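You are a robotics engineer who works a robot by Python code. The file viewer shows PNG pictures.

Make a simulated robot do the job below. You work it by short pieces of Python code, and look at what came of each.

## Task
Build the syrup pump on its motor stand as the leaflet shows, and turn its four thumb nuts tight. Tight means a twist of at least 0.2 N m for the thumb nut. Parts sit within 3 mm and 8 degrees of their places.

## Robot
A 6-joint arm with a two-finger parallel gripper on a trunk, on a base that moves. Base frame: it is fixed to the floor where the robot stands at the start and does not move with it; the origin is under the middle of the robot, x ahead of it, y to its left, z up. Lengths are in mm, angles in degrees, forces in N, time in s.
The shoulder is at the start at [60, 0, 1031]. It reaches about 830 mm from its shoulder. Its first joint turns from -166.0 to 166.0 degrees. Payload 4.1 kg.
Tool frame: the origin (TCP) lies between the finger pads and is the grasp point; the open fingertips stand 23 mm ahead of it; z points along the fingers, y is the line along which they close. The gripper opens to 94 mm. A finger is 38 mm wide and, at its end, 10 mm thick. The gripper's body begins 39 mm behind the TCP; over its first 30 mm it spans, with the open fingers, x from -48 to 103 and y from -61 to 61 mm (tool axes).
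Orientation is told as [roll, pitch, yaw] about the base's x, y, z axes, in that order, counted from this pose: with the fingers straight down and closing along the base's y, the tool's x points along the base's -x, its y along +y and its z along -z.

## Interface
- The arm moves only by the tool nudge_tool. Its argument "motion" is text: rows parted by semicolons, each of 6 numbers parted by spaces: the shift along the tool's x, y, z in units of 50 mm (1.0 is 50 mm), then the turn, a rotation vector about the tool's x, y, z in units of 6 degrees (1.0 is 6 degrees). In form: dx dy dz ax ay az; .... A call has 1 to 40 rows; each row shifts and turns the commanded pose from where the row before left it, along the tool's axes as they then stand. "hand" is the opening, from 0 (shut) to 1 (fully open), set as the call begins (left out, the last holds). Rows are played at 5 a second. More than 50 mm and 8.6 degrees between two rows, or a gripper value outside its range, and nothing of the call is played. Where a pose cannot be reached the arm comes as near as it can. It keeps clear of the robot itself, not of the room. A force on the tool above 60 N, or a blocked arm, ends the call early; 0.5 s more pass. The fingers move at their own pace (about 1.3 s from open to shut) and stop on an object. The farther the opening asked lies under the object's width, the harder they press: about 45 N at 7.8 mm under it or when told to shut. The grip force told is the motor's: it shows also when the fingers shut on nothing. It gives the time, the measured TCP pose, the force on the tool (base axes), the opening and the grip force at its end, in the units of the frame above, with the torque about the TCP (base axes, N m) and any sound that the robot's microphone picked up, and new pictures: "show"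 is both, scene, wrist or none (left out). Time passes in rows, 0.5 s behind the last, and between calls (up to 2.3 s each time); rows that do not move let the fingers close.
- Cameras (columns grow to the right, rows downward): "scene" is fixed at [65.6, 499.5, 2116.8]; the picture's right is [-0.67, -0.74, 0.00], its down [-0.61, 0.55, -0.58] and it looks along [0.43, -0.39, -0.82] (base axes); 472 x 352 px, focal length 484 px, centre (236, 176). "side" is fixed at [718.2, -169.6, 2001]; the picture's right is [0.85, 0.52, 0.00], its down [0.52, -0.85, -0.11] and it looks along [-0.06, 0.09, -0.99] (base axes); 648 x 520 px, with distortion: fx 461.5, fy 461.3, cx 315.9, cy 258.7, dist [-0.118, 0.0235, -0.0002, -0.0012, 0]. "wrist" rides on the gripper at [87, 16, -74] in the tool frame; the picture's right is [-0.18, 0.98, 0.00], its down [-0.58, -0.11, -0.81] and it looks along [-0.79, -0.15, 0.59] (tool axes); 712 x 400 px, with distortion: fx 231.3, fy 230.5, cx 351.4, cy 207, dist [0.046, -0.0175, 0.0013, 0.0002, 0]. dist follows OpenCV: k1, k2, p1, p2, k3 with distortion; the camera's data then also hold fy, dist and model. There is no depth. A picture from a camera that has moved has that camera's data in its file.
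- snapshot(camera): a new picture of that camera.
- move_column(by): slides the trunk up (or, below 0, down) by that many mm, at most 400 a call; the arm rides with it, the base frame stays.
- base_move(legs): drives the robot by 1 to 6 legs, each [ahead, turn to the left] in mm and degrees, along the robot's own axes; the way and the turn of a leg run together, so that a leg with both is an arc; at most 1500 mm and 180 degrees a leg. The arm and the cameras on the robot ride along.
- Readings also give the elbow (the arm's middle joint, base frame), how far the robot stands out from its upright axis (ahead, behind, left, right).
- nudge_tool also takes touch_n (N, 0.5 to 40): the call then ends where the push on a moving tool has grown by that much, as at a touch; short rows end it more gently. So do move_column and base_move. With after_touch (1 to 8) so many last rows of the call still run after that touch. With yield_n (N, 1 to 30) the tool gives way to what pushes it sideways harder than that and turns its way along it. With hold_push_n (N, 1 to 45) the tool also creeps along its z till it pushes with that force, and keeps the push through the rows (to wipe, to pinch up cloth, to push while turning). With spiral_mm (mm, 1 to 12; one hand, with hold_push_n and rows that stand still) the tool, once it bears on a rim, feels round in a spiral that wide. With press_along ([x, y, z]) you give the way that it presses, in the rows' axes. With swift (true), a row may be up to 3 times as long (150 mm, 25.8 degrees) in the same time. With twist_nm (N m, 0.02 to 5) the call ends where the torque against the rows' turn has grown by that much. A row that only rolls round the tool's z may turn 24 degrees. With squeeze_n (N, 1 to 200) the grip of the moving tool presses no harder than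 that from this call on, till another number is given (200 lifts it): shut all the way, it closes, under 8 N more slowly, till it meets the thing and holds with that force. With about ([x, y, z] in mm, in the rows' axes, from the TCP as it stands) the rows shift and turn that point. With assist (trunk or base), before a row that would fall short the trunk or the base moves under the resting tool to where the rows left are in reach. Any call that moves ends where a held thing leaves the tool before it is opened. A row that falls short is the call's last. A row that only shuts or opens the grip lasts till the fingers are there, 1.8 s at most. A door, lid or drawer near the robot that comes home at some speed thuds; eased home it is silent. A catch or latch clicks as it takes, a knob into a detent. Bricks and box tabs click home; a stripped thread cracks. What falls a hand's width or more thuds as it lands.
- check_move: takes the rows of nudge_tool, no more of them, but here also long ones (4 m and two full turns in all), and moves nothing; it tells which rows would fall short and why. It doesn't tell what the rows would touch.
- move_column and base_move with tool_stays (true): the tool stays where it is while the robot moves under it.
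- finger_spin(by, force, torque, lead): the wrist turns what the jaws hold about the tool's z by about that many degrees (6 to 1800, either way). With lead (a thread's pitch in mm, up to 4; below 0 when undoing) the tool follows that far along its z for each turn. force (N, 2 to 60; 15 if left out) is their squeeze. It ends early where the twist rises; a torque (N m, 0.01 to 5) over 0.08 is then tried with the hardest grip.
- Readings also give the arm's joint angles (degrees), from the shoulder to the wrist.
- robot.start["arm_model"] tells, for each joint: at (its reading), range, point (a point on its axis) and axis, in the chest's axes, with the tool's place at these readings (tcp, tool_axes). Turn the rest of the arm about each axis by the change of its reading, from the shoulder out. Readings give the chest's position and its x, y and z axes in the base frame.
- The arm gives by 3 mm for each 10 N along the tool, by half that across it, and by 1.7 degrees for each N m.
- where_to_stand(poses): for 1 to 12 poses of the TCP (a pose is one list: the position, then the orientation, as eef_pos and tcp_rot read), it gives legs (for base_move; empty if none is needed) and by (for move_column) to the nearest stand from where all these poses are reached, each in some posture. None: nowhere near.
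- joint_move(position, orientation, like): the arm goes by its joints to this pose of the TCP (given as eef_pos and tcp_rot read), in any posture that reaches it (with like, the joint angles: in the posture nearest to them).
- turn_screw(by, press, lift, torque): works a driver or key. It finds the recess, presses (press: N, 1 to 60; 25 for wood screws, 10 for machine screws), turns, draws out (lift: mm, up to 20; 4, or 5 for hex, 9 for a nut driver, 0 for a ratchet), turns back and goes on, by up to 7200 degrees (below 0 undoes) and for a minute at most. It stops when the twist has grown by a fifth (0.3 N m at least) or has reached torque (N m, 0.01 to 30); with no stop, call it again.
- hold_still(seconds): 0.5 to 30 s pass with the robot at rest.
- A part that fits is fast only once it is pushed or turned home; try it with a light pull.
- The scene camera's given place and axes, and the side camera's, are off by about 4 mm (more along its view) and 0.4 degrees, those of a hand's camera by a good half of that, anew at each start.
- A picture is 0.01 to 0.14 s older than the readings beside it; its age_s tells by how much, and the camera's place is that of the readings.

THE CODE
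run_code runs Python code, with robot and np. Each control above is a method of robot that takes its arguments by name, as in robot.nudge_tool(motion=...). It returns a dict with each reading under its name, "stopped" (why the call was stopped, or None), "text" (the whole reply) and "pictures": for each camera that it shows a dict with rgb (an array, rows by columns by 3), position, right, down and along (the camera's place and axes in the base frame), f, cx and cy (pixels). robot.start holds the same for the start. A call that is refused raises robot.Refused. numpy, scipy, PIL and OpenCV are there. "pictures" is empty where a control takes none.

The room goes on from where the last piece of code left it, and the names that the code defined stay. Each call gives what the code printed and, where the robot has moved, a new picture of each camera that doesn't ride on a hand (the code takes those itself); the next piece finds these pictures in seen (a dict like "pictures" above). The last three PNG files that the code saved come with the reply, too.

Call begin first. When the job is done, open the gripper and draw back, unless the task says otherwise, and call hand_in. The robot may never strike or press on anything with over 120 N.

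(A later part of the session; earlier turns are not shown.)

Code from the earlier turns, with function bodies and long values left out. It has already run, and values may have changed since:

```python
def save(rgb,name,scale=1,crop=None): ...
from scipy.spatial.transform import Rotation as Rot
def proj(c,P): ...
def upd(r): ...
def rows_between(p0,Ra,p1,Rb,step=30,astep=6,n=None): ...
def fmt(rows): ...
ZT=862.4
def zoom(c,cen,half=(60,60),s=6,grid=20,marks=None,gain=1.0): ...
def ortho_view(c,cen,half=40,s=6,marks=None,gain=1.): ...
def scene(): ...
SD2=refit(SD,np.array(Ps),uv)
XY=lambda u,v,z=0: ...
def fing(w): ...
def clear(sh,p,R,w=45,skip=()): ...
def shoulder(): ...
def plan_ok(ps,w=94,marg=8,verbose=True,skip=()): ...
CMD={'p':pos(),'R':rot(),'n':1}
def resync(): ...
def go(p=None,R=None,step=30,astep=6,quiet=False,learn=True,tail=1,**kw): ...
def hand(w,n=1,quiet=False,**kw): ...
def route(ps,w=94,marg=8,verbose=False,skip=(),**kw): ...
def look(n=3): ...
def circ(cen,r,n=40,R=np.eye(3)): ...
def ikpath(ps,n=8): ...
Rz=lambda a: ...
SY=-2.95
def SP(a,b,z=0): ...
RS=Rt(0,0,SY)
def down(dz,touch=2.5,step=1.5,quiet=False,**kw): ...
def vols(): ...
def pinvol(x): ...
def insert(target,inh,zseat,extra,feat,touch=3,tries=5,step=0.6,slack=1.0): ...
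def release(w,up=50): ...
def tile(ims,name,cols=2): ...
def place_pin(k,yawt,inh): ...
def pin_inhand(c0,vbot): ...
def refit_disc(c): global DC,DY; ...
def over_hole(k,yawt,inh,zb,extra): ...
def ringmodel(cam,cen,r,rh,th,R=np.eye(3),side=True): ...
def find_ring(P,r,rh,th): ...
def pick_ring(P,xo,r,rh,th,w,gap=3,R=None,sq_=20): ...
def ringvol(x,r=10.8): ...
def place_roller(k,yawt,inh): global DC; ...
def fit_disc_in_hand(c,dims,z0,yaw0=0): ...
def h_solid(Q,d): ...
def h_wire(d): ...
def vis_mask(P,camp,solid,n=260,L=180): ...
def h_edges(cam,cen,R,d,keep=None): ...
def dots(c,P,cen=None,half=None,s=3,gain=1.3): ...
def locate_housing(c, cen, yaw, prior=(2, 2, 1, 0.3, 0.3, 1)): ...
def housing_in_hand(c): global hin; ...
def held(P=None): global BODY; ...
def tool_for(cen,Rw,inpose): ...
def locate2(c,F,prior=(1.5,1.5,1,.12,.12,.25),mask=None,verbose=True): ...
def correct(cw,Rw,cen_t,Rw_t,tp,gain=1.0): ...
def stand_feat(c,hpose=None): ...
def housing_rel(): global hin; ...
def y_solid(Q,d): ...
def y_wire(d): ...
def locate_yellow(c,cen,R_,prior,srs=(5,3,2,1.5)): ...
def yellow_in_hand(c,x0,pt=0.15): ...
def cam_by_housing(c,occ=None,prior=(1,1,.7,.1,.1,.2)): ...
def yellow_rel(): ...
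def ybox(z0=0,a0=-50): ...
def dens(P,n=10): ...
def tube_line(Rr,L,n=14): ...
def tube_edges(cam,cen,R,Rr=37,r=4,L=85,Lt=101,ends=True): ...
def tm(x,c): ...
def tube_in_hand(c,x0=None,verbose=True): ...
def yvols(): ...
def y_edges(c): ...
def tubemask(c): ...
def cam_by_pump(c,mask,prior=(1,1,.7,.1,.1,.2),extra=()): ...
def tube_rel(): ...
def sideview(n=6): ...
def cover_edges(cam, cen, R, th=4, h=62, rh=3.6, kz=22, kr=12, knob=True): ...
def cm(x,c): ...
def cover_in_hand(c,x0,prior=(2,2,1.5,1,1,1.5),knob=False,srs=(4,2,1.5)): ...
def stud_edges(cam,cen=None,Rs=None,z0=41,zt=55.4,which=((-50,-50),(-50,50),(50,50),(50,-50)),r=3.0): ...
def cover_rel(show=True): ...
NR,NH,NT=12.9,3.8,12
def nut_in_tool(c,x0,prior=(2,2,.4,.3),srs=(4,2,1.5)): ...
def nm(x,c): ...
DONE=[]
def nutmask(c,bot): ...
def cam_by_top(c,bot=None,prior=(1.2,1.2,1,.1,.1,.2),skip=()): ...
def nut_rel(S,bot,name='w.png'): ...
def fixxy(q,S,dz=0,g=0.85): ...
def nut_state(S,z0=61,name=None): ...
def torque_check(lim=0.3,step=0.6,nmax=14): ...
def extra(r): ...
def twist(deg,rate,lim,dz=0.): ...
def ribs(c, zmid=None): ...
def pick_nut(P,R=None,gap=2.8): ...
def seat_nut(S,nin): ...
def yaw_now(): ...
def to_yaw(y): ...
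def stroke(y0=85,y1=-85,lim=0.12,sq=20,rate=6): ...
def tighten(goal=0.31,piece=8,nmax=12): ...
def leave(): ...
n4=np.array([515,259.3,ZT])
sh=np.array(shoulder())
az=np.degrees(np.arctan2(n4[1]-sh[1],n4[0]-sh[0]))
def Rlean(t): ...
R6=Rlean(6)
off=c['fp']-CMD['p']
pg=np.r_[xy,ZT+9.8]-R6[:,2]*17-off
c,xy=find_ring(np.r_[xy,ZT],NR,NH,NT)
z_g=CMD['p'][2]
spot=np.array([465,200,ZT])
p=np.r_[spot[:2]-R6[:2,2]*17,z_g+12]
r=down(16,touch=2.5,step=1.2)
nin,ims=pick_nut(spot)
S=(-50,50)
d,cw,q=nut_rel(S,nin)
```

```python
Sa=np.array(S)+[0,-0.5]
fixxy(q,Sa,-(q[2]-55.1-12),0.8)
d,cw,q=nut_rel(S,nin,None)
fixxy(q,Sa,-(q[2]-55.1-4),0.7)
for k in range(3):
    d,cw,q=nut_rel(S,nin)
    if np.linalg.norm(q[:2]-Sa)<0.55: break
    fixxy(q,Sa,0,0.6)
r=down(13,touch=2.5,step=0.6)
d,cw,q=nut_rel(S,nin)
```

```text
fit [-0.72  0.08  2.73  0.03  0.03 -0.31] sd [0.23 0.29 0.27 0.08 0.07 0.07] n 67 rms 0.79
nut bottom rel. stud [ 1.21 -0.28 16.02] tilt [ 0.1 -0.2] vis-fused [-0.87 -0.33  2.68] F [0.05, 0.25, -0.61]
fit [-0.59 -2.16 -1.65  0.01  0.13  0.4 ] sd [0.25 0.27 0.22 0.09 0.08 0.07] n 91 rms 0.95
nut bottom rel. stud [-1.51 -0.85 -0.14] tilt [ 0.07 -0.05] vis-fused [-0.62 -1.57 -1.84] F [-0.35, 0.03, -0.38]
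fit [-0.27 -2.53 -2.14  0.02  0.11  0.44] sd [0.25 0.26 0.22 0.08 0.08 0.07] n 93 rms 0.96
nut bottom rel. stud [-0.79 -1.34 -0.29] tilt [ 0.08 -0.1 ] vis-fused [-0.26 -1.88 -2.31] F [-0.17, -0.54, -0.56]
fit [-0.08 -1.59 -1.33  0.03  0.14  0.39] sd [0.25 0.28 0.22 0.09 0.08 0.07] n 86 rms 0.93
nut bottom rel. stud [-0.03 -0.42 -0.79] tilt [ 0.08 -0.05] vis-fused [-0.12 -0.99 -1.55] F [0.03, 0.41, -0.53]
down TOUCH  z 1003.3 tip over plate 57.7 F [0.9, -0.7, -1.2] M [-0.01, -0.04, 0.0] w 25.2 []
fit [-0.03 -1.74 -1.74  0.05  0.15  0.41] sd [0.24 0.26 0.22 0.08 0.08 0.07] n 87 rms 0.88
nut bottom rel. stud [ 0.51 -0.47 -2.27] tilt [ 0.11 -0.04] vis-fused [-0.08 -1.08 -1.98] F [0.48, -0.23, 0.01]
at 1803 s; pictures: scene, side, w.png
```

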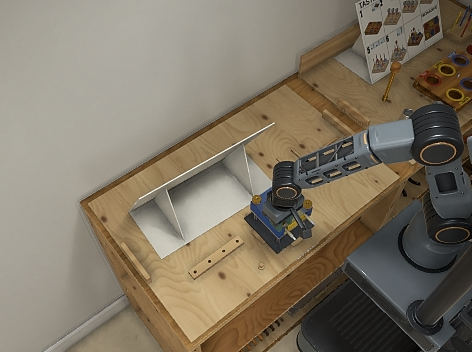

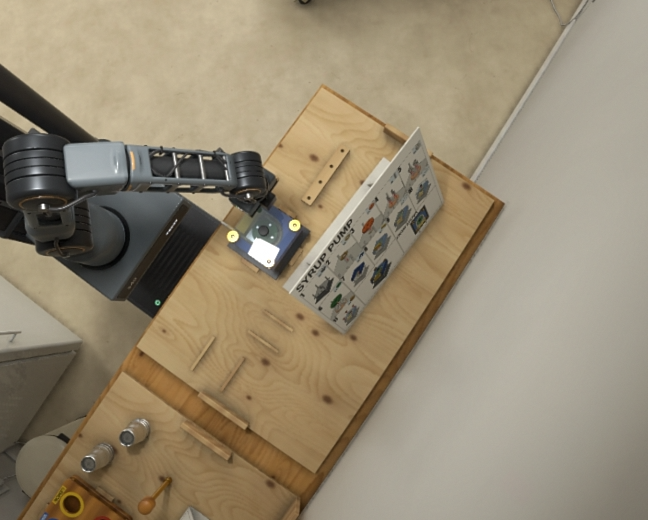

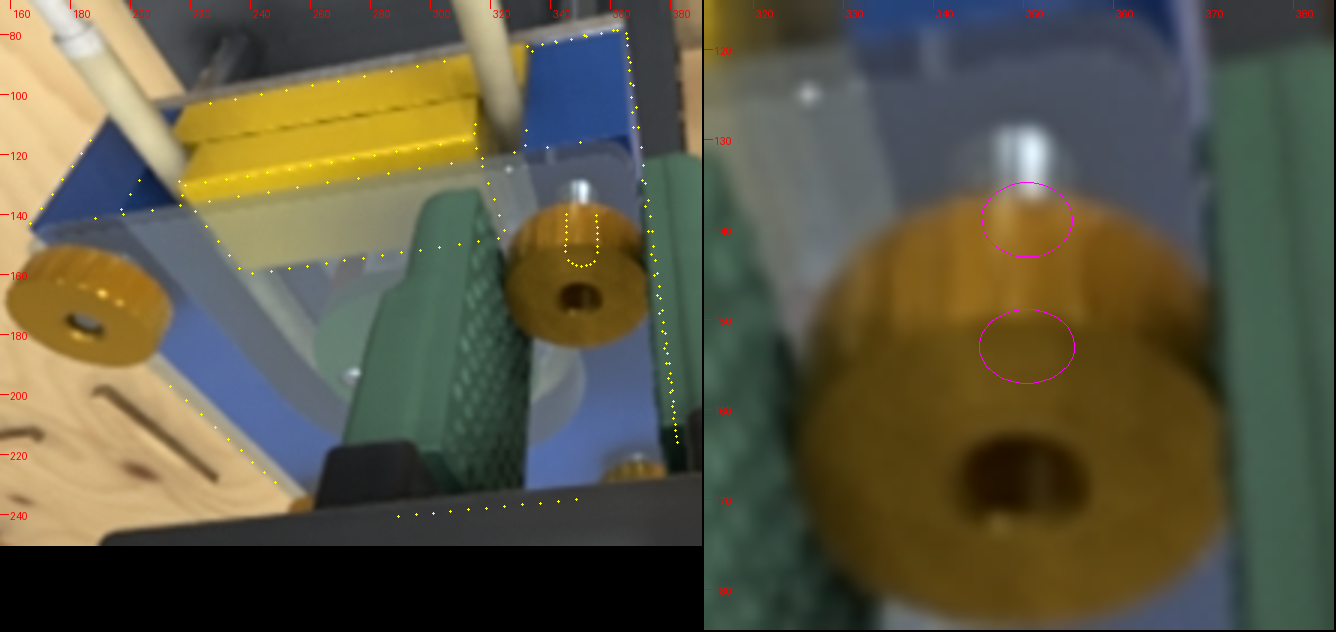

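```python
go(CMD['p']+Rz(SY)@[0.7,-0.4,0],quiet=True,learn=False)
r=down(9,touch=2.5,step=0.6)
d,cw,q=nut_rel(S,nin)
```

```text
down TOUCH  z 997.5 tip over plate 51.9 F [0.4, 0.0, 0.4] M [0.0, 0.0, 0.01] w 25.2 []
fit [-0.55 -1.56 -2.28  0.08  0.14  0.38] sd [0.23 0.25 0.22 0.08 0.08 0.07] n 81 rms 0.92
nut bottom rel. stud [ 1.05 -1.03 -8.6 ] tilt [ 0.15 -0.06] vis-fused [-0.6  -0.91 -2.51] F [0.1, -0.83, 0.42]
at 1807 s; pictures: scene, side, w.png
```

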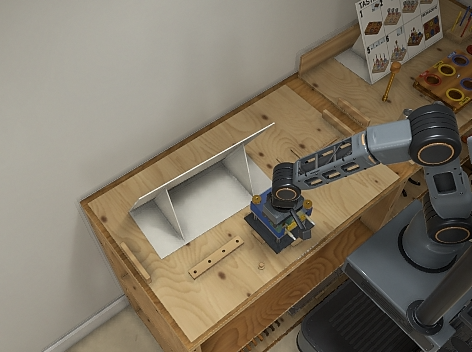

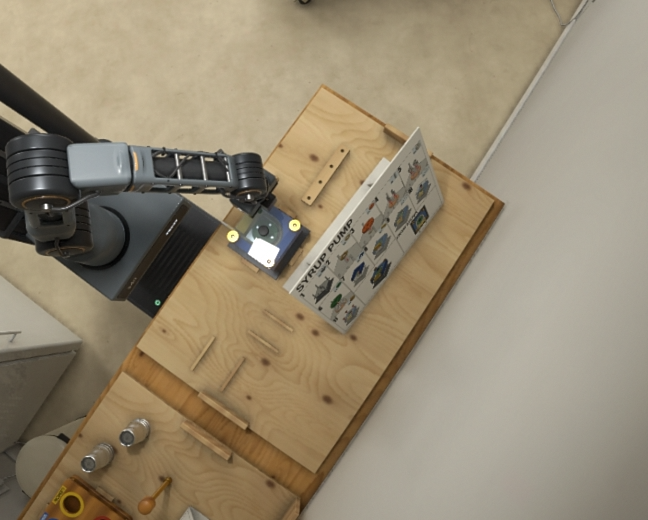

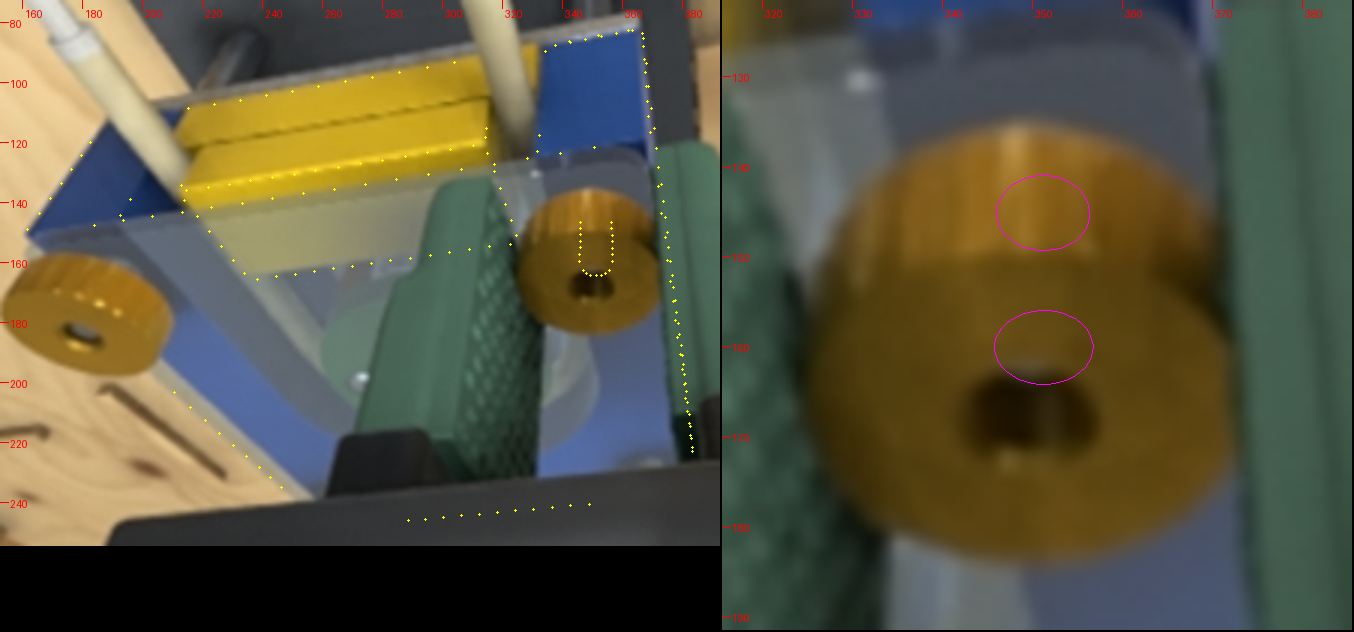

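```python
go(CMD['p']+[0,-0.2,-0.3],quiet=True,learn=False,tail=2);held()
r=upd(robot.finger_spin(by=1800,force=15,torque=0.25,lead=1.0));print(extra(r),r['eef_pos'],r['tcp_rot']);resync()
CMD['R']=Rz(yaw_now())@RS
to_yaw(60)
hand(0,n=3,squeeze_n=200)
ms=tighten(0.33,10,13)
```

```text
['fingers rolled: 1000.0', 'strokes: 7'] [475.8, -25.3, 992.6] [0.5, -0.2, -103.5]
t 1874.5 pos [477.0, -25.3, 993.1] rot [-0.5, 0.0, 57.0] F [0.6, -0.8, -0.1] M [0.03, -0.01, 0.01] w 24.4 g 45.4 | stop: None ['mean force: [0.34, -0.32, 0.12]', "joints allow a turn about the tool's z of: [180.0, -150.0]"]
turned 9.9 M [-0.02, 0.02, 0.0] F [2.1, 2.8, 1.2] []
turned 10.0 M [-0.02, 0.03, 0.03] F [2.6, 1.6, -0.1] []
turned 9.9 M [-0.02, -0.02, 0.05] F [2.7, 3.1, 0.3] []
turned 10.1 M [0.01, 0.03, 0.04] F [1.7, 2.3, -0.6] []
turned 9.9 M [-0.04, 0.03, 0.04] F [-0.9, 4.1, 0.3] []
turned 10.0 M [-0.01, 0.02, -0.01] F [0.0, 3.5, 1.1] []
turned 10.1 M [0.0, -0.02, 0.03] F [0.2, -0.8, -0.2] []
turned 9.7 M [0.0, -0.05, 0.02] F [-0.3, -0.4, 0.7] []
turned 10.2 M [-0.05, 0.04, 0.01] F [1.6, 1.0, 0.2] []
turned 10.0 M [0.04, 0.02, -0.04] F [-0.3, -1.1, 0.3] []
turned 9.8 M [-0.01, 0.02, 0.04] F [-0.4, -0.6, -0.4] []
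turned 9.9 M [0.01, -0.02, 0.05] F [-0.6, 0.2, -0.7] []
turned 9.9 M [0.02, -0.05, 0.02] F [-0.3, -0.6, -0.6] []
at 1930 s; pictures: scene, side
```

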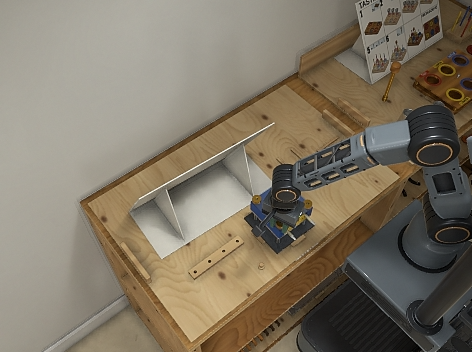

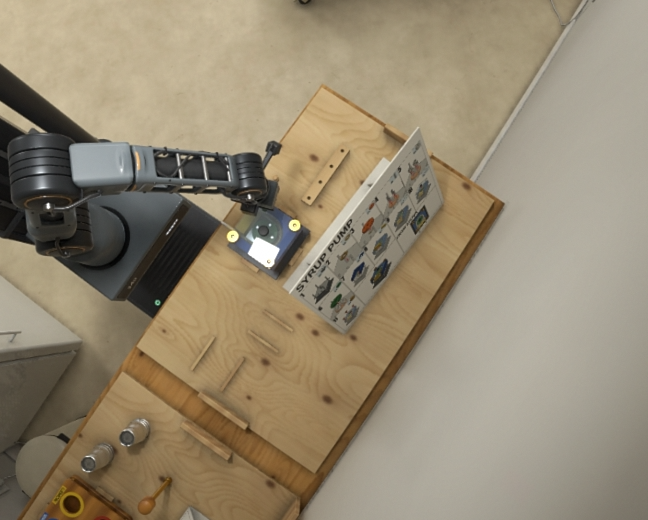

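```python
for k in range(5):
    r=stroke()
    if r['stopped'] or abs(r['wrist_force'][2])>8: break
assert r['stopped']
hand(35,n=1,quiet=True);to_yaw(70)
hand(0,n=3,squeeze_n=200)
ms=tighten(0.33,10,14)
```

```text
grip F [-0.24, -0.07, -0.03] w 25.3 turned 170.2 M [-0.04, 0.01, -0.01] F [-1.0, 2.6, -0.5] []
 grip F [-0.12, -0.22, 0.3] w 24.8 turned 139.7 M [-0.03, -0.03, -0.09] F [0.7, -0.9, 1.2] ['stopped in row 25: the torque grew by the amount asked; the commanded pose is now the measured one']
t 1965.9 pos [476.8, -24.8, 991.4] rot [-0.7, 0.0, 67.2] F [3.1, -1.5, -0.5] M [-0.01, -0.01, 0.04] w 24.7 g 45.6 | stop: None ['mean force: [1.44, -0.67, -0.14]', "joints allow a turn about the tool's z of: [190.0, -140.0]"]
turned 9.8 M [-0.01, 0.06, 0.15] F [4.0, -0.5, 0.8] []
turned 10.1 M [0.04, -0.03, 0.1] F [-0.6, -1.2, -3.0] []
turned 9.6 M [0.01, -0.03, 0.21] F [-0.2, -1.2, -5.9] []
turned 9.8 M [0.01, 0.03, 0.23] F [0.0, -1.3, -2.8] []
turned 10.2 M [0.04, 0.0, 0.28] F [1.8, -2.6, -1.8] []
turned 9.9 M [0.01, 0.02, 0.23] F [1.8, -1.6, 0.2] []
turned 10.0 M [0.01, 0.02, 0.33] F [1.7, -3.3, -2.3] []
turned 10.0 M [-0.01, -0.03, 0.35] F [0.8, -3.9, -2.5] []
at 2001 s; pictures: scene, side
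```

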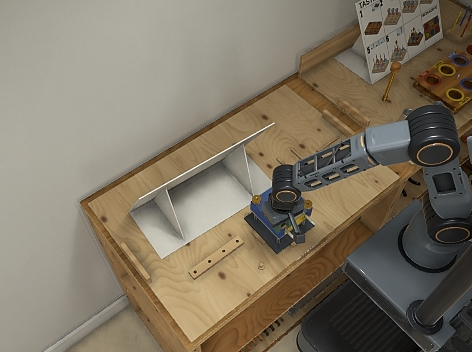

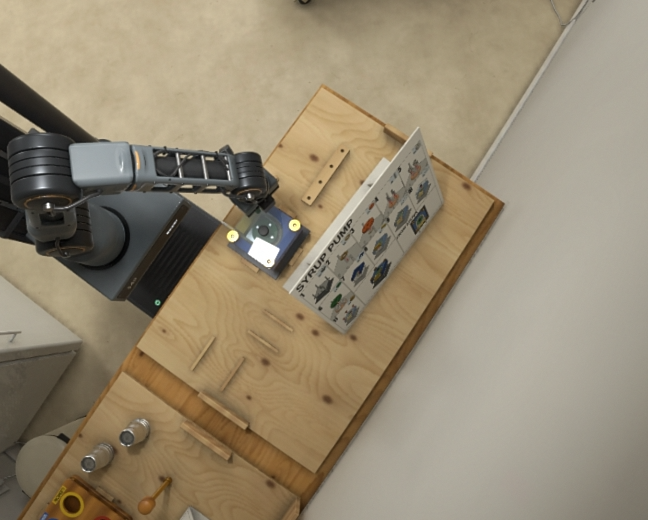

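```python
leave();DONE.append(S);resync()
def recheck(p):
    p=np.array(p,float);R=Rz(20)@RS
    hand(40,quiet=True)
    route([(np.r_[p[:2],1045],R),(p+[0,0,22],R)],w=40,marg=8)
    r=go(p,R,step=4,touch_n=3,quiet=True,learn=False);assert not r['stopped']
    for k in range(2):
        c=look(4);x,bot,z=nut_in_tool(c,[-1,0,14,0],(2,2,.01,.01))
        if abs(x[1])<0.5 and abs(x[0]+1)<1.2: break
        go(CMD['p']+CMD['R']@[(x[0]+1)*0.5,x[1]*0.8,0],quiet=True,learn=False)
    r=hand(0,n=3,squeeze_n=200,quiet=True);print('grip',r['gripper_width'],r['mean force'],r['moment'])
    ms=[twist(4,0.5,0.6)['moment'][2] for _ in range(3)]
    while np.mean(ms[-3:])<0.31 and len(ms)<8: ms.append(twist(6,0.5,0.6)['moment'][2])
    leave();resync()
    return ms
RES={}
for name,p in(('FR',(471.6,-124.3,993)),('RR',(571,-130.7,993.6)),('RL',(576,-31,994))):
    print(name);RES[name]=recheck(p)
print(RES)
```

```text
FR
fit [ 0.45 -0.01 14.   -0.  ] sd [0.07 0.07 0.01 0.01] n 41 rms 0.78
fit [-0.38  0.48 14.   -0.  ] sd [0.07 0.07 0.01 0.01] n 40 rms 0.71
grip 24.5 [-0.35, 0.62, 0.19] [0.02, 0.01, -0.07]
turned 3.5 M [-0.04, 0.02, 0.45] F [0.5, -0.7, 0.9] []
turned 4.1 M [-0.04, 0.03, 0.41] F [0.9, -0.4, -0.8] []
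turned 3.9 M [0.0, 0.01, 0.42] F [1.0, -0.4, 0.4] []
RR
fit [ 0.47 -0.8  14.    0.  ] sd [0.07 0.06 0.01 0.01] n 41 rms 0.68
fit [-0.46 -0.41 14.    0.  ] sd [0.07 0.07 0.01 0.01] n 41 rms 0.73
grip 24.4 [0.16, -1.16, 0.09] [0.01, 0.01, -0.01]
turned 3.3 M [-0.01, -0.02, 0.29] F [-0.2, -0.2, 0.8] []
turned 4.0 M [0.03, -0.02, 0.28] F [-0.3, 0.1, 0.5] []
turned 3.9 M [-0.04, -0.04, 0.33] F [1.2, -1.1, 0.2] []
turned 5.9 M [0.05, 0.0, 0.39] F [0.8, 0.0, 0.5] []
RL
fit [ 0.6  -0.42 14.    0.  ] sd [0.08 0.08 0.01 0.01] n 40 rms 0.82
fit [-0.25 -0.17 14.    0.  ] sd [0.08 0.08 0.01 0.01] n 41 rms 0.78
grip 24.9 [0.08, -0.55, 0.13] [-0.05, -0.08, 0.04]
turned 3.3 M [-0.03, 0.01, 0.26] F [0.0, -0.4, 0.3] []
turned 3.9 M [0.02, 0.01, 0.31] F [0.3, 0.4, 0.0] []
turned 3.9 M [0.02, 0.0, 0.33] F [-0.1, -0.1, -0.1] []
turned 6.2 M [-0.02, 0.01, 0.35] F [0.9, -0.4, 2.8] []
{'FR': [0.45, 0.41, 0.42], 'RR': [0.29, 0.28, 0.33, 0.39], 'RL': [0.26, 0.31, 0.33, 0.35]}
at 2059 s; pictures: scene, side
```

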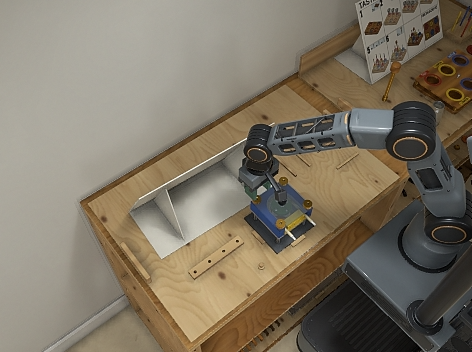

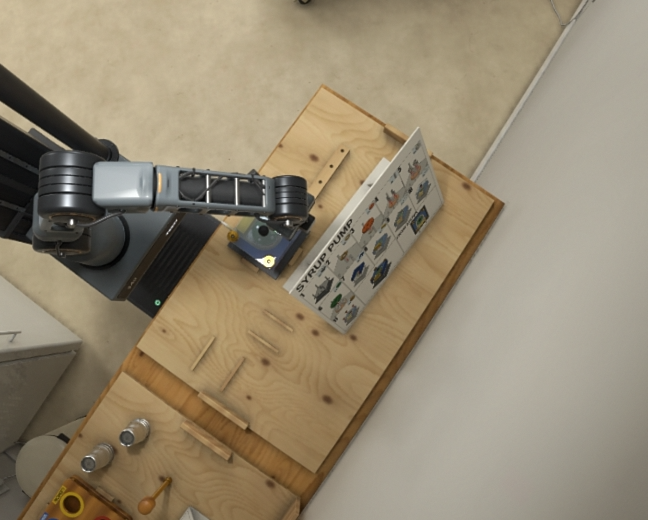

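```python
hand(94,quiet=True)
Rp=Rz(SY)@Rot.from_euler('y',-35,degrees=True).as_matrix()@Rz(-SY)@RS
route([(SP(-40,0,122),RS)],w=94,marg=8)
cA=look(5)
ps_=[(SP(-110,0,122),RS),(SP(-110,0,110),Rp),(SP(-110,0,82),Rp)]
ikpath(ps_)
if plan_ok(ps_,94,8,True):
    route(ps_,w=94,marg=8)
    cB=look(5)
    save(zoom(cB,proj(cB,SP(-50,0,25)),(130,80),7,gain=1.25),'w.png')
save(zoom(cA,(356,115),(150,115),5,gain=1.25),'top.png')
```

```text
[-46.   0.   0. 128.   0.  52.  46.] j5 min 52.0 j6 range 40.0 46.0
[-62.  -4.   0. 142. -55.  38. 106.] j5 min 38.0 j6 range 51.0 106.0
[-62.   0.   0. 143. -62.  35. 114.] j5 min 35.0 j6 range 107.0 114.0
[ 413.  -72. 1045.] [ 0.  0. -3.] {'L': 394, 'leafG': 137, 'wallG': 445, 'tableB': 221, 'leafA': 148, 'wallA': 440, 'block': 375, 'stand': 44, 'knob': 52, 'tube': 75} 
[ 413.  -72. 1033.] [  0. -35.  -3.] {'L': 346, 'leafG': 203, 'wallG': 508, 'tableB': 159, 'leafA': 215, 'wallA': 510, 'block': 391, 'stand': 47, 'knob': 86, 'tube': 57} 
[ 413.  -72. 1005.] [  0. -35.  -3.] {'L': 280, 'leafG': 232, 'wallG': 527, 'tableB': 131, 'leafA': 273, 'wallA': 581, 'block': 383, 'stand': 25, 'knob': 78, 'tube': 30}
at 2066 s; pictures: scene, side, w.png, top.png
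```

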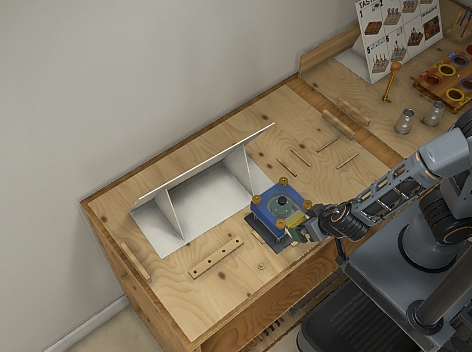

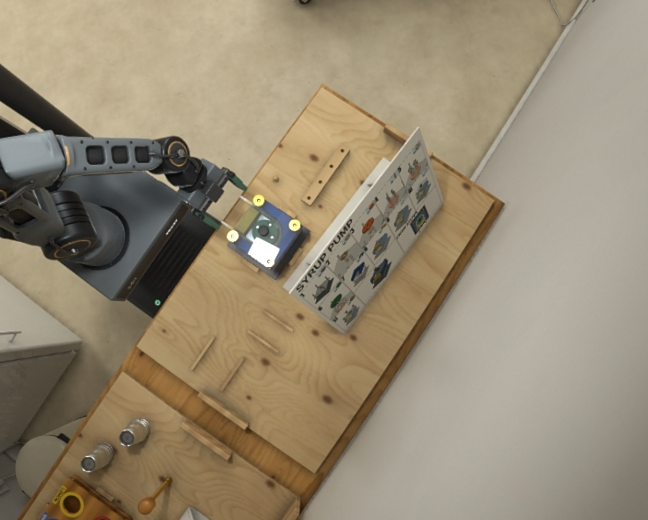

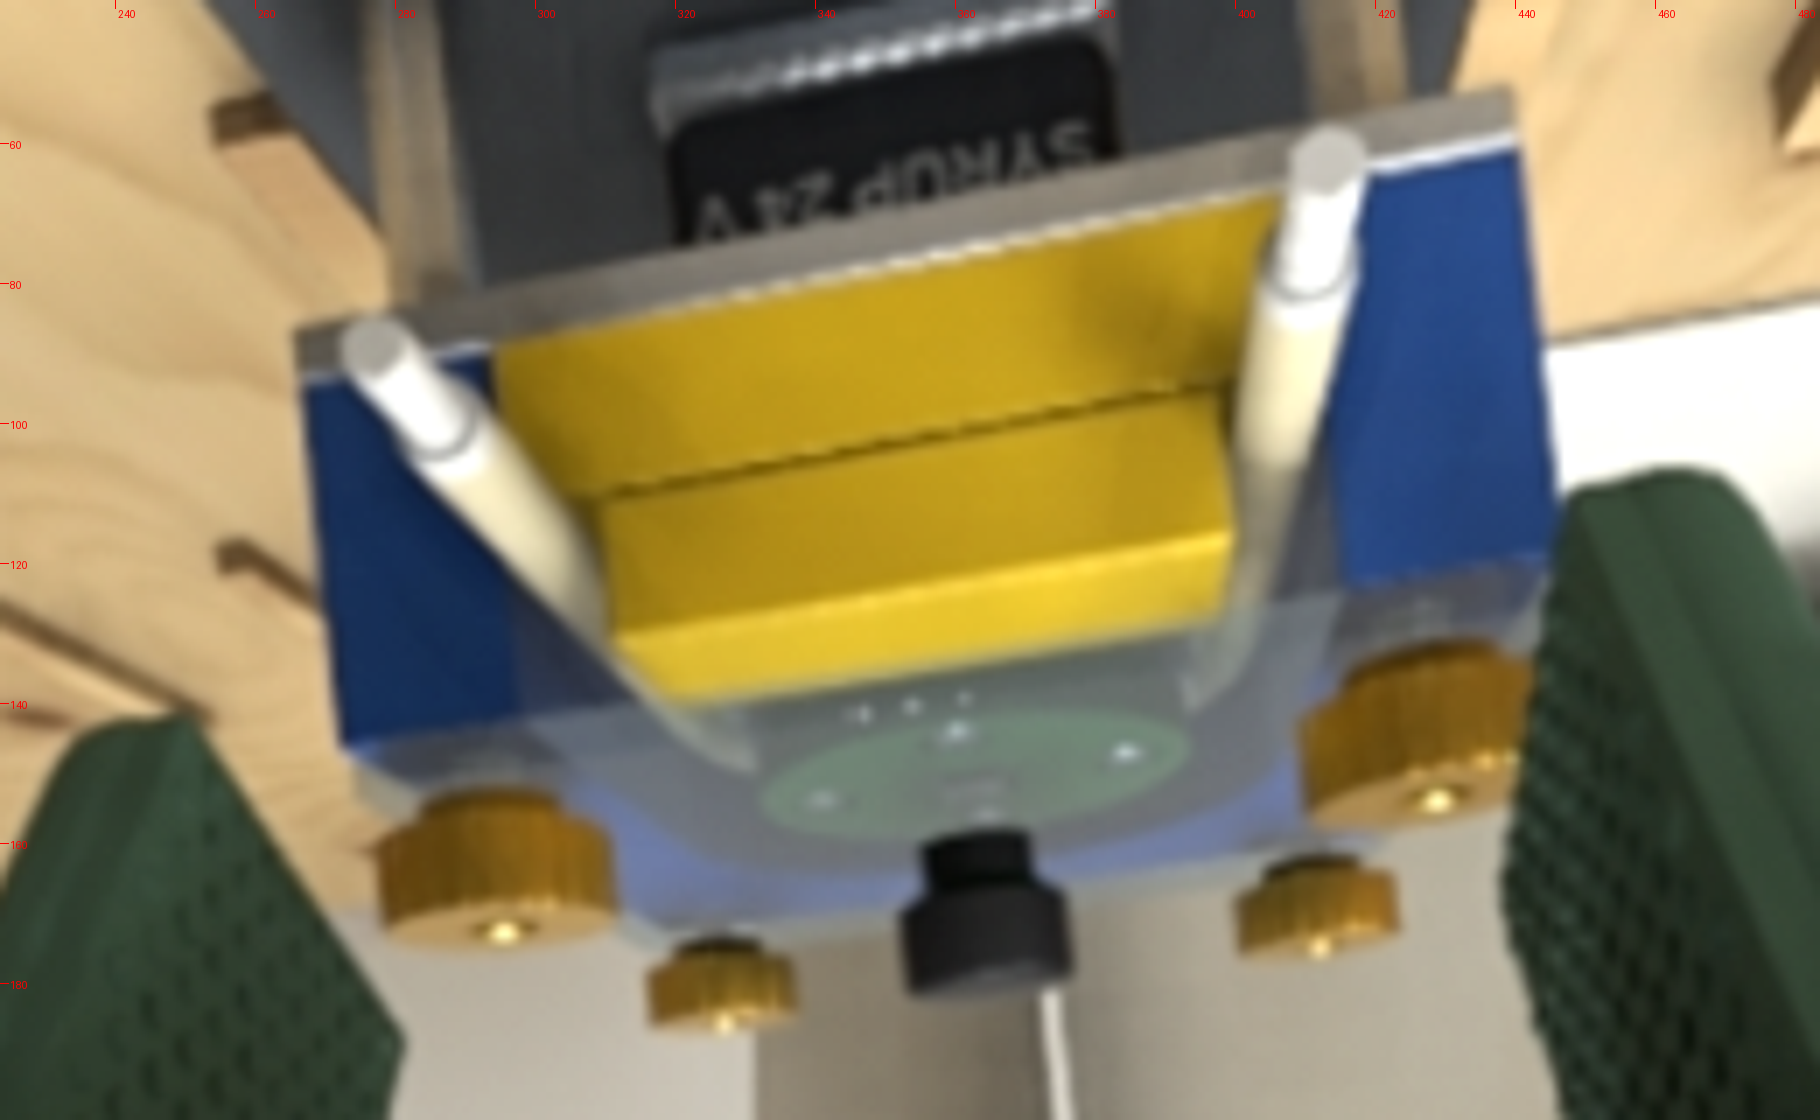

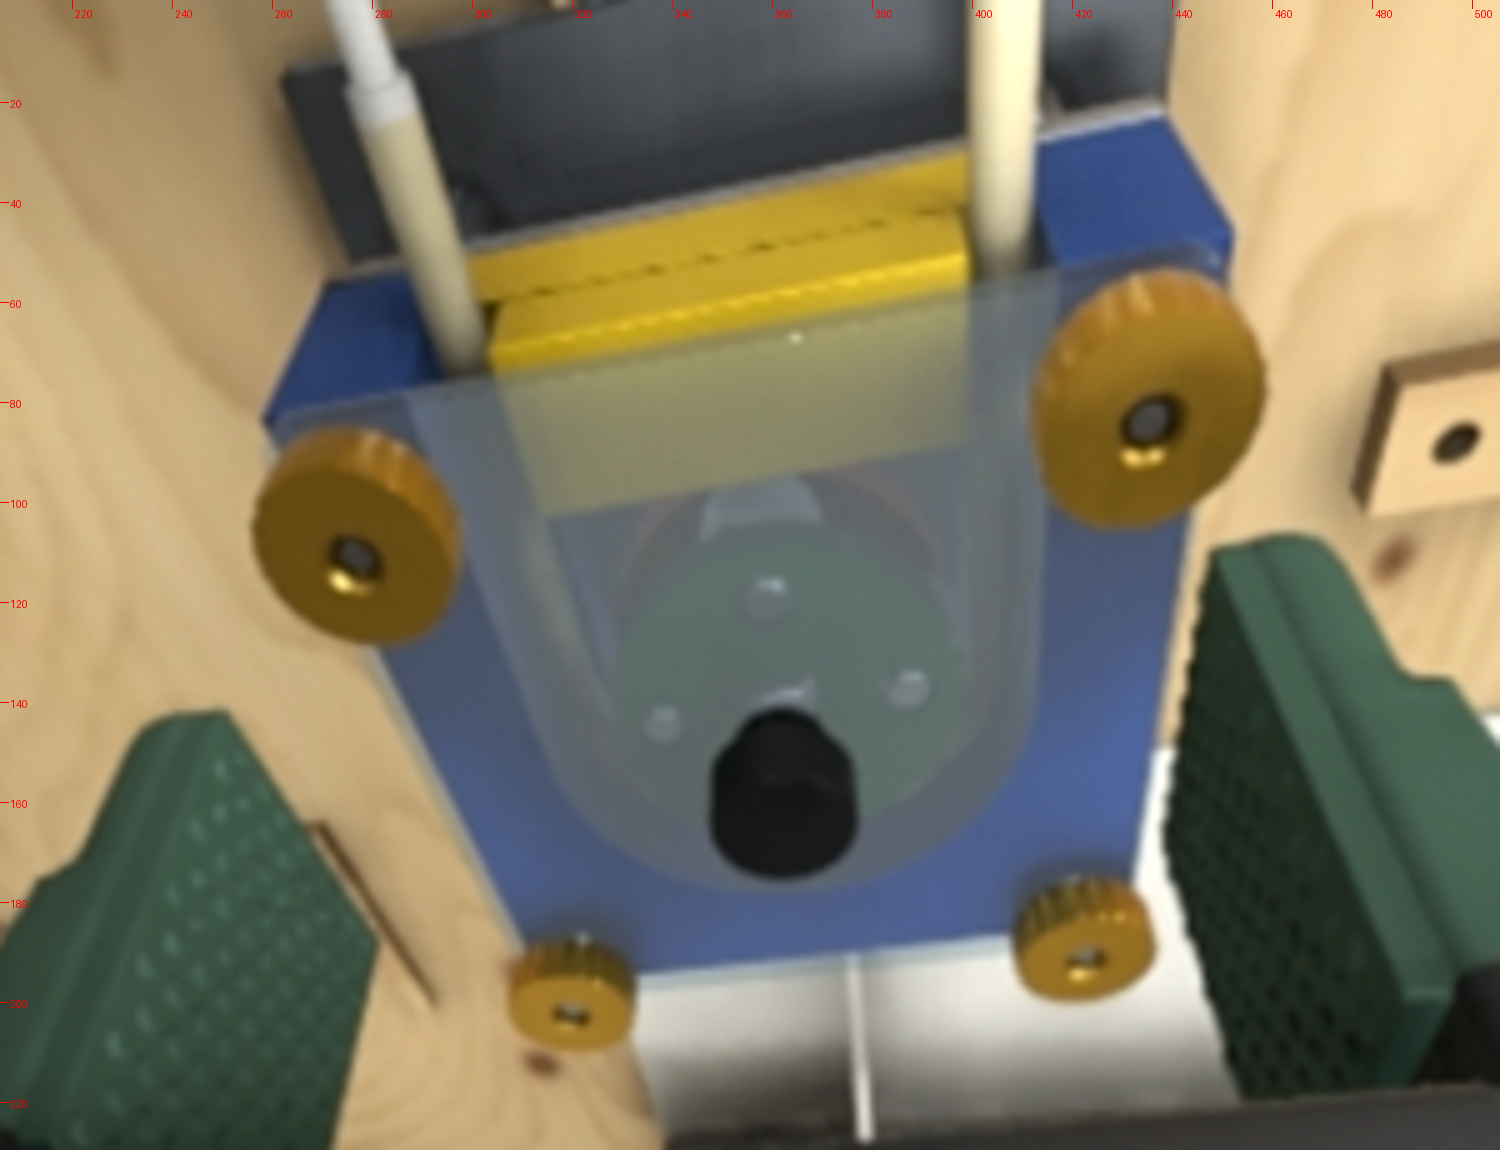

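```python
d,P=cam_by_top(cB,None)
ims=[]
for S_ in((-50,-50),(-50,50)):
    cen=proj(d,SP(*S_,46))
    mk=[proj(d,circ(SP(*S_,42.4),8)),proj(d,circ(SP(*S_,56.4),13))]+[proj(d,np.linspace(SP(-62,S_[1]-12,z),SP(-62,S_[1]+12,z),5)) for z in(38.3,42.4)]
    ims+=[zoom(d,cen,(30,24),15,grid=10,gain=1.5),zoom(d,cen,(30,24),15,grid=10,gain=1.5,marks=mk)]
tile(ims,'w.png')
```

```text
fit [-0.33 -0.86 -0.31 -0.09  0.14  0.16] sd [0.2  0.47 0.26 0.07 0.08 0.14] n 93 rms 0.80
at 2066 s; pictures: w.png
```

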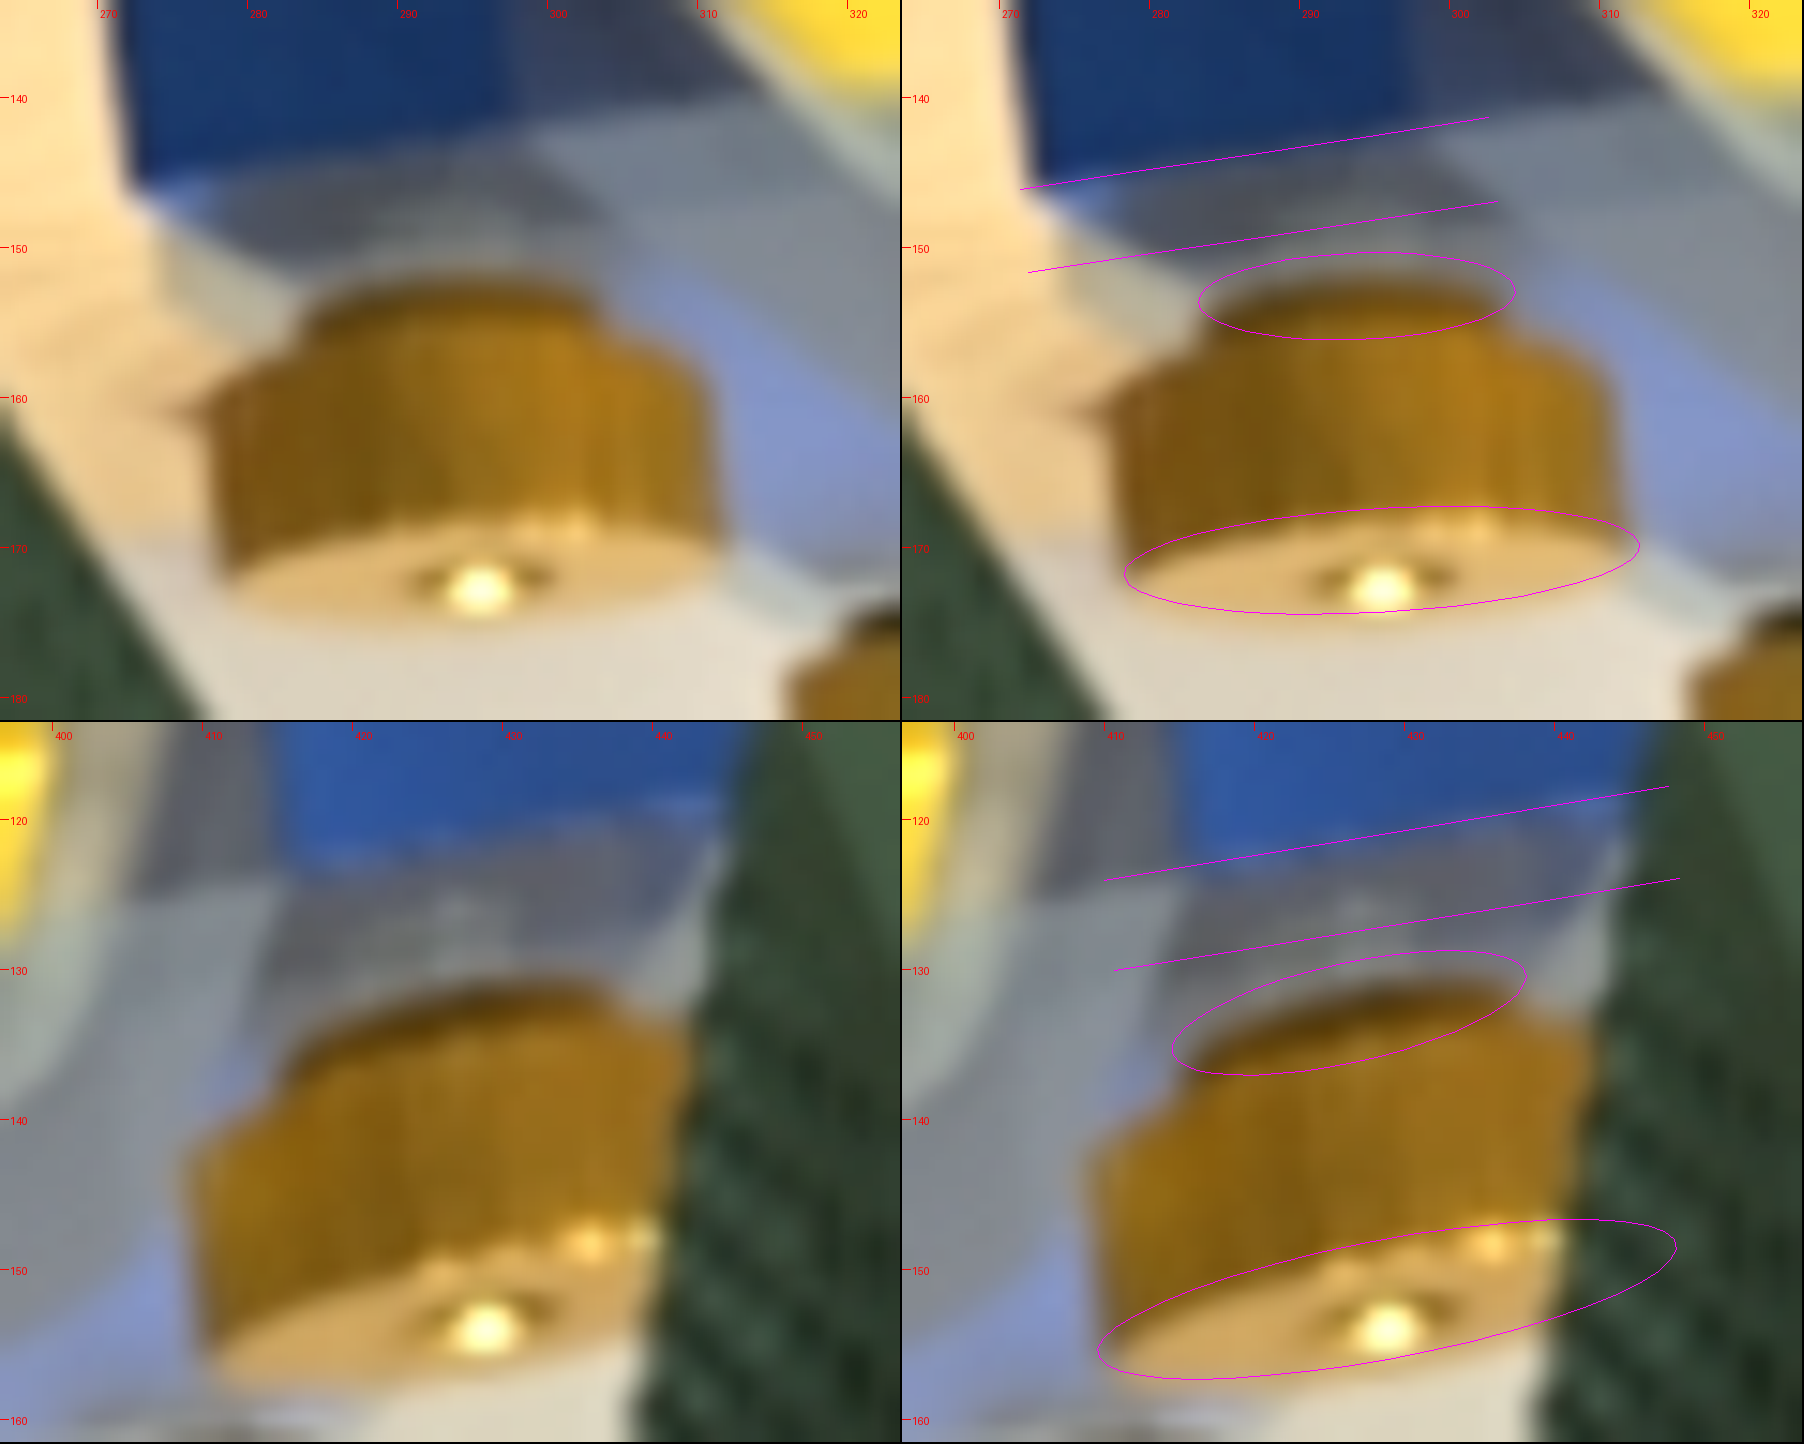

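```python
route([(SP(-110,0,125),Rp),(SP(-120,0,150),RS),(XY(440,-300,1120),RS)],w=94,marg=8,verbose=True)
r=upd(robot.hold_still(seconds=2));print(r['gripper_width'],r['eef_pos'],extra(r))
s1=sideview(6);sc1=scene()
st=robot.start['pictures'];print(st.keys())
tile([np.asarray(st['side']['rgb']) if 'side' in st else np.asarray(SD2['rgb']).astype(np.uint8),s1['rgb'].astype(np.uint8),np.asarray(st['scene']['rgb']),sc1['rgb'].astype(np.uint8)],'w.png')
save(ortho_view(s1,SP(-15,0,42),100,4),'top.png')
```

```text
[ 413.  -72. 1048.] [  0. -35.  -3.] {'L': 286, 'leafG': 230, 'wallG': 526, 'tableB': 134, 'leafA': 273, 'wallA': 580, 'block': 384, 'stand': 27, 'knob': 78, 'tube': 32} 
[ 403.  -72. 1073.] [ 0.  0. -3.] {'L': 358, 'leafG': 208, 'wallG': 516, 'tableB': 182, 'leafA': 224, 'wallA': 511, 'block': 397, 'stand': 62, 'knob': 95, 'tube': 74} 
[ 425. -322. 1120.] [ 0.  0. -3.] {'L': 348, 'leafG': 189, 'wallG': 482, 'tableB': 253, 'leafA': 213, 'wallA': 478, 'block': 425, 'stand': 82, 'knob': 109, 'tube': 106} 
94.0 [424.8, -321.2, 1119.3] []
dict_keys(['scene', 'wrist', 'side'])
at 2073 s; pictures: scene, side, w.png, top.png
```

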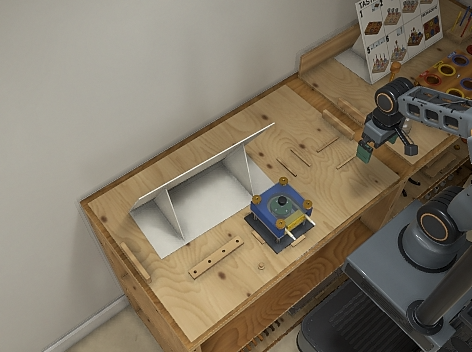

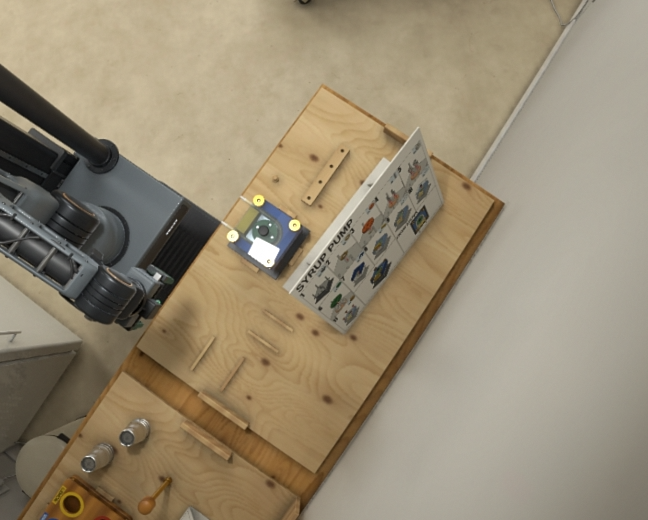

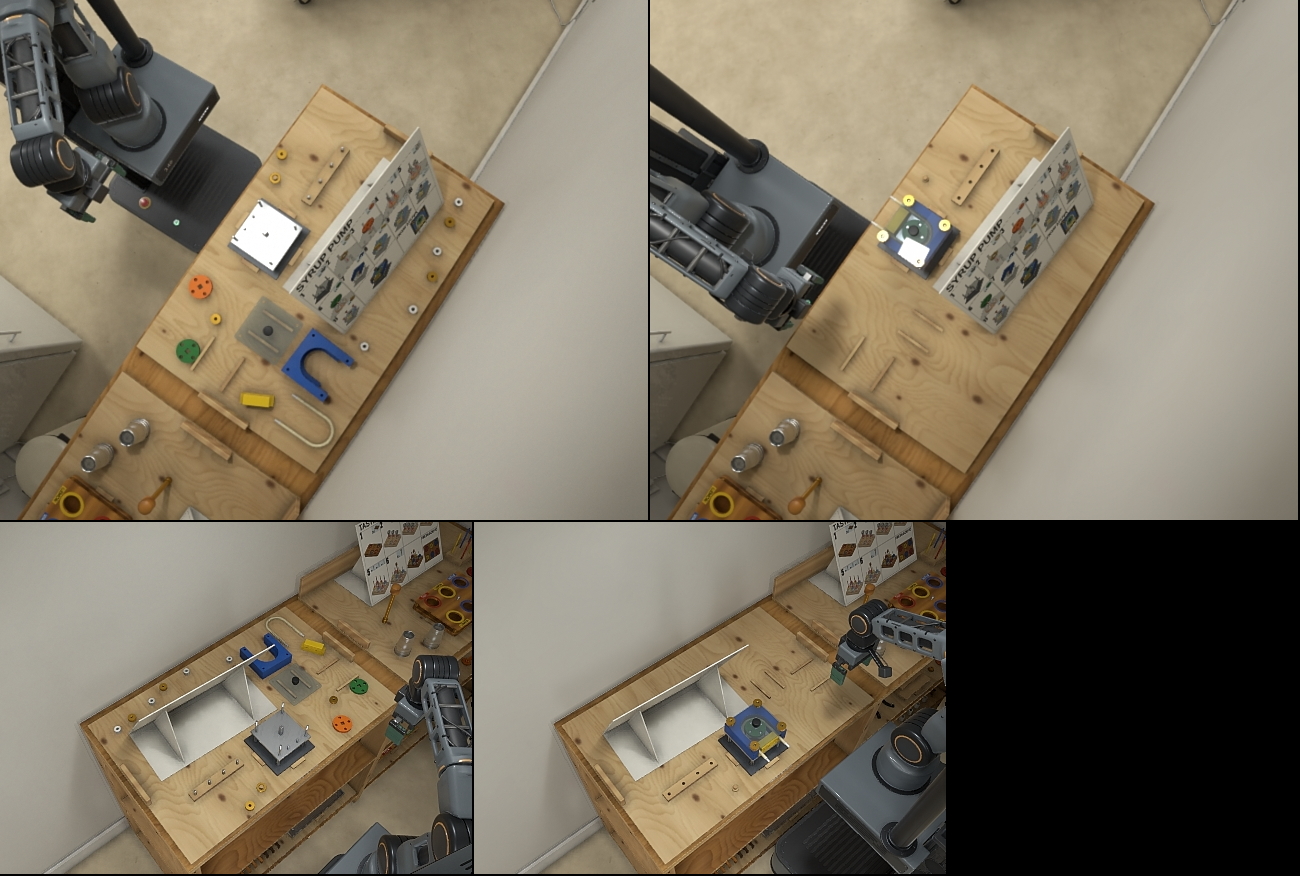

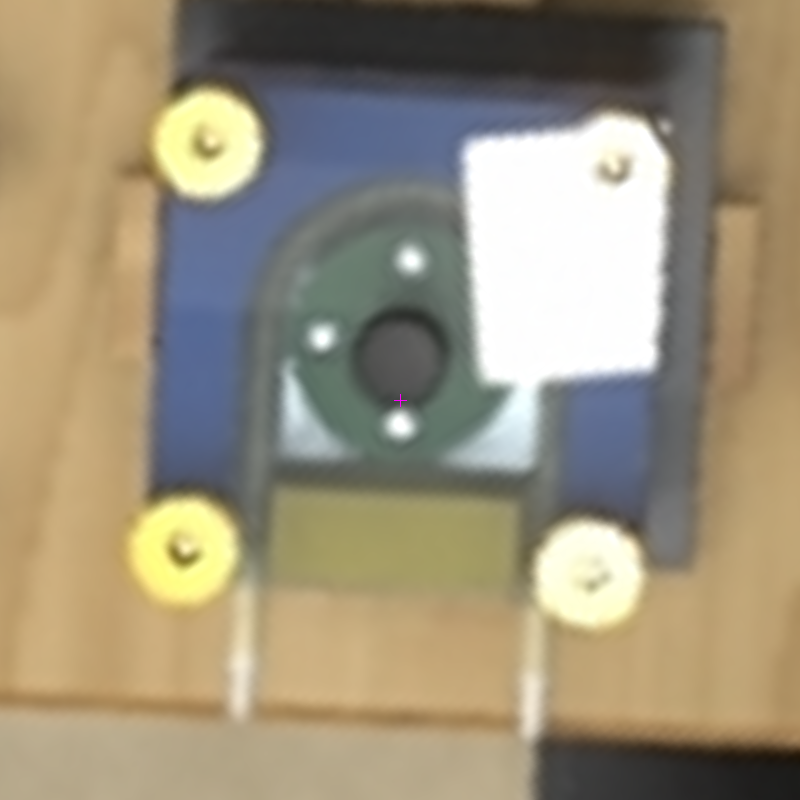

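Request:
hand_in()

```text
Handed in.
```

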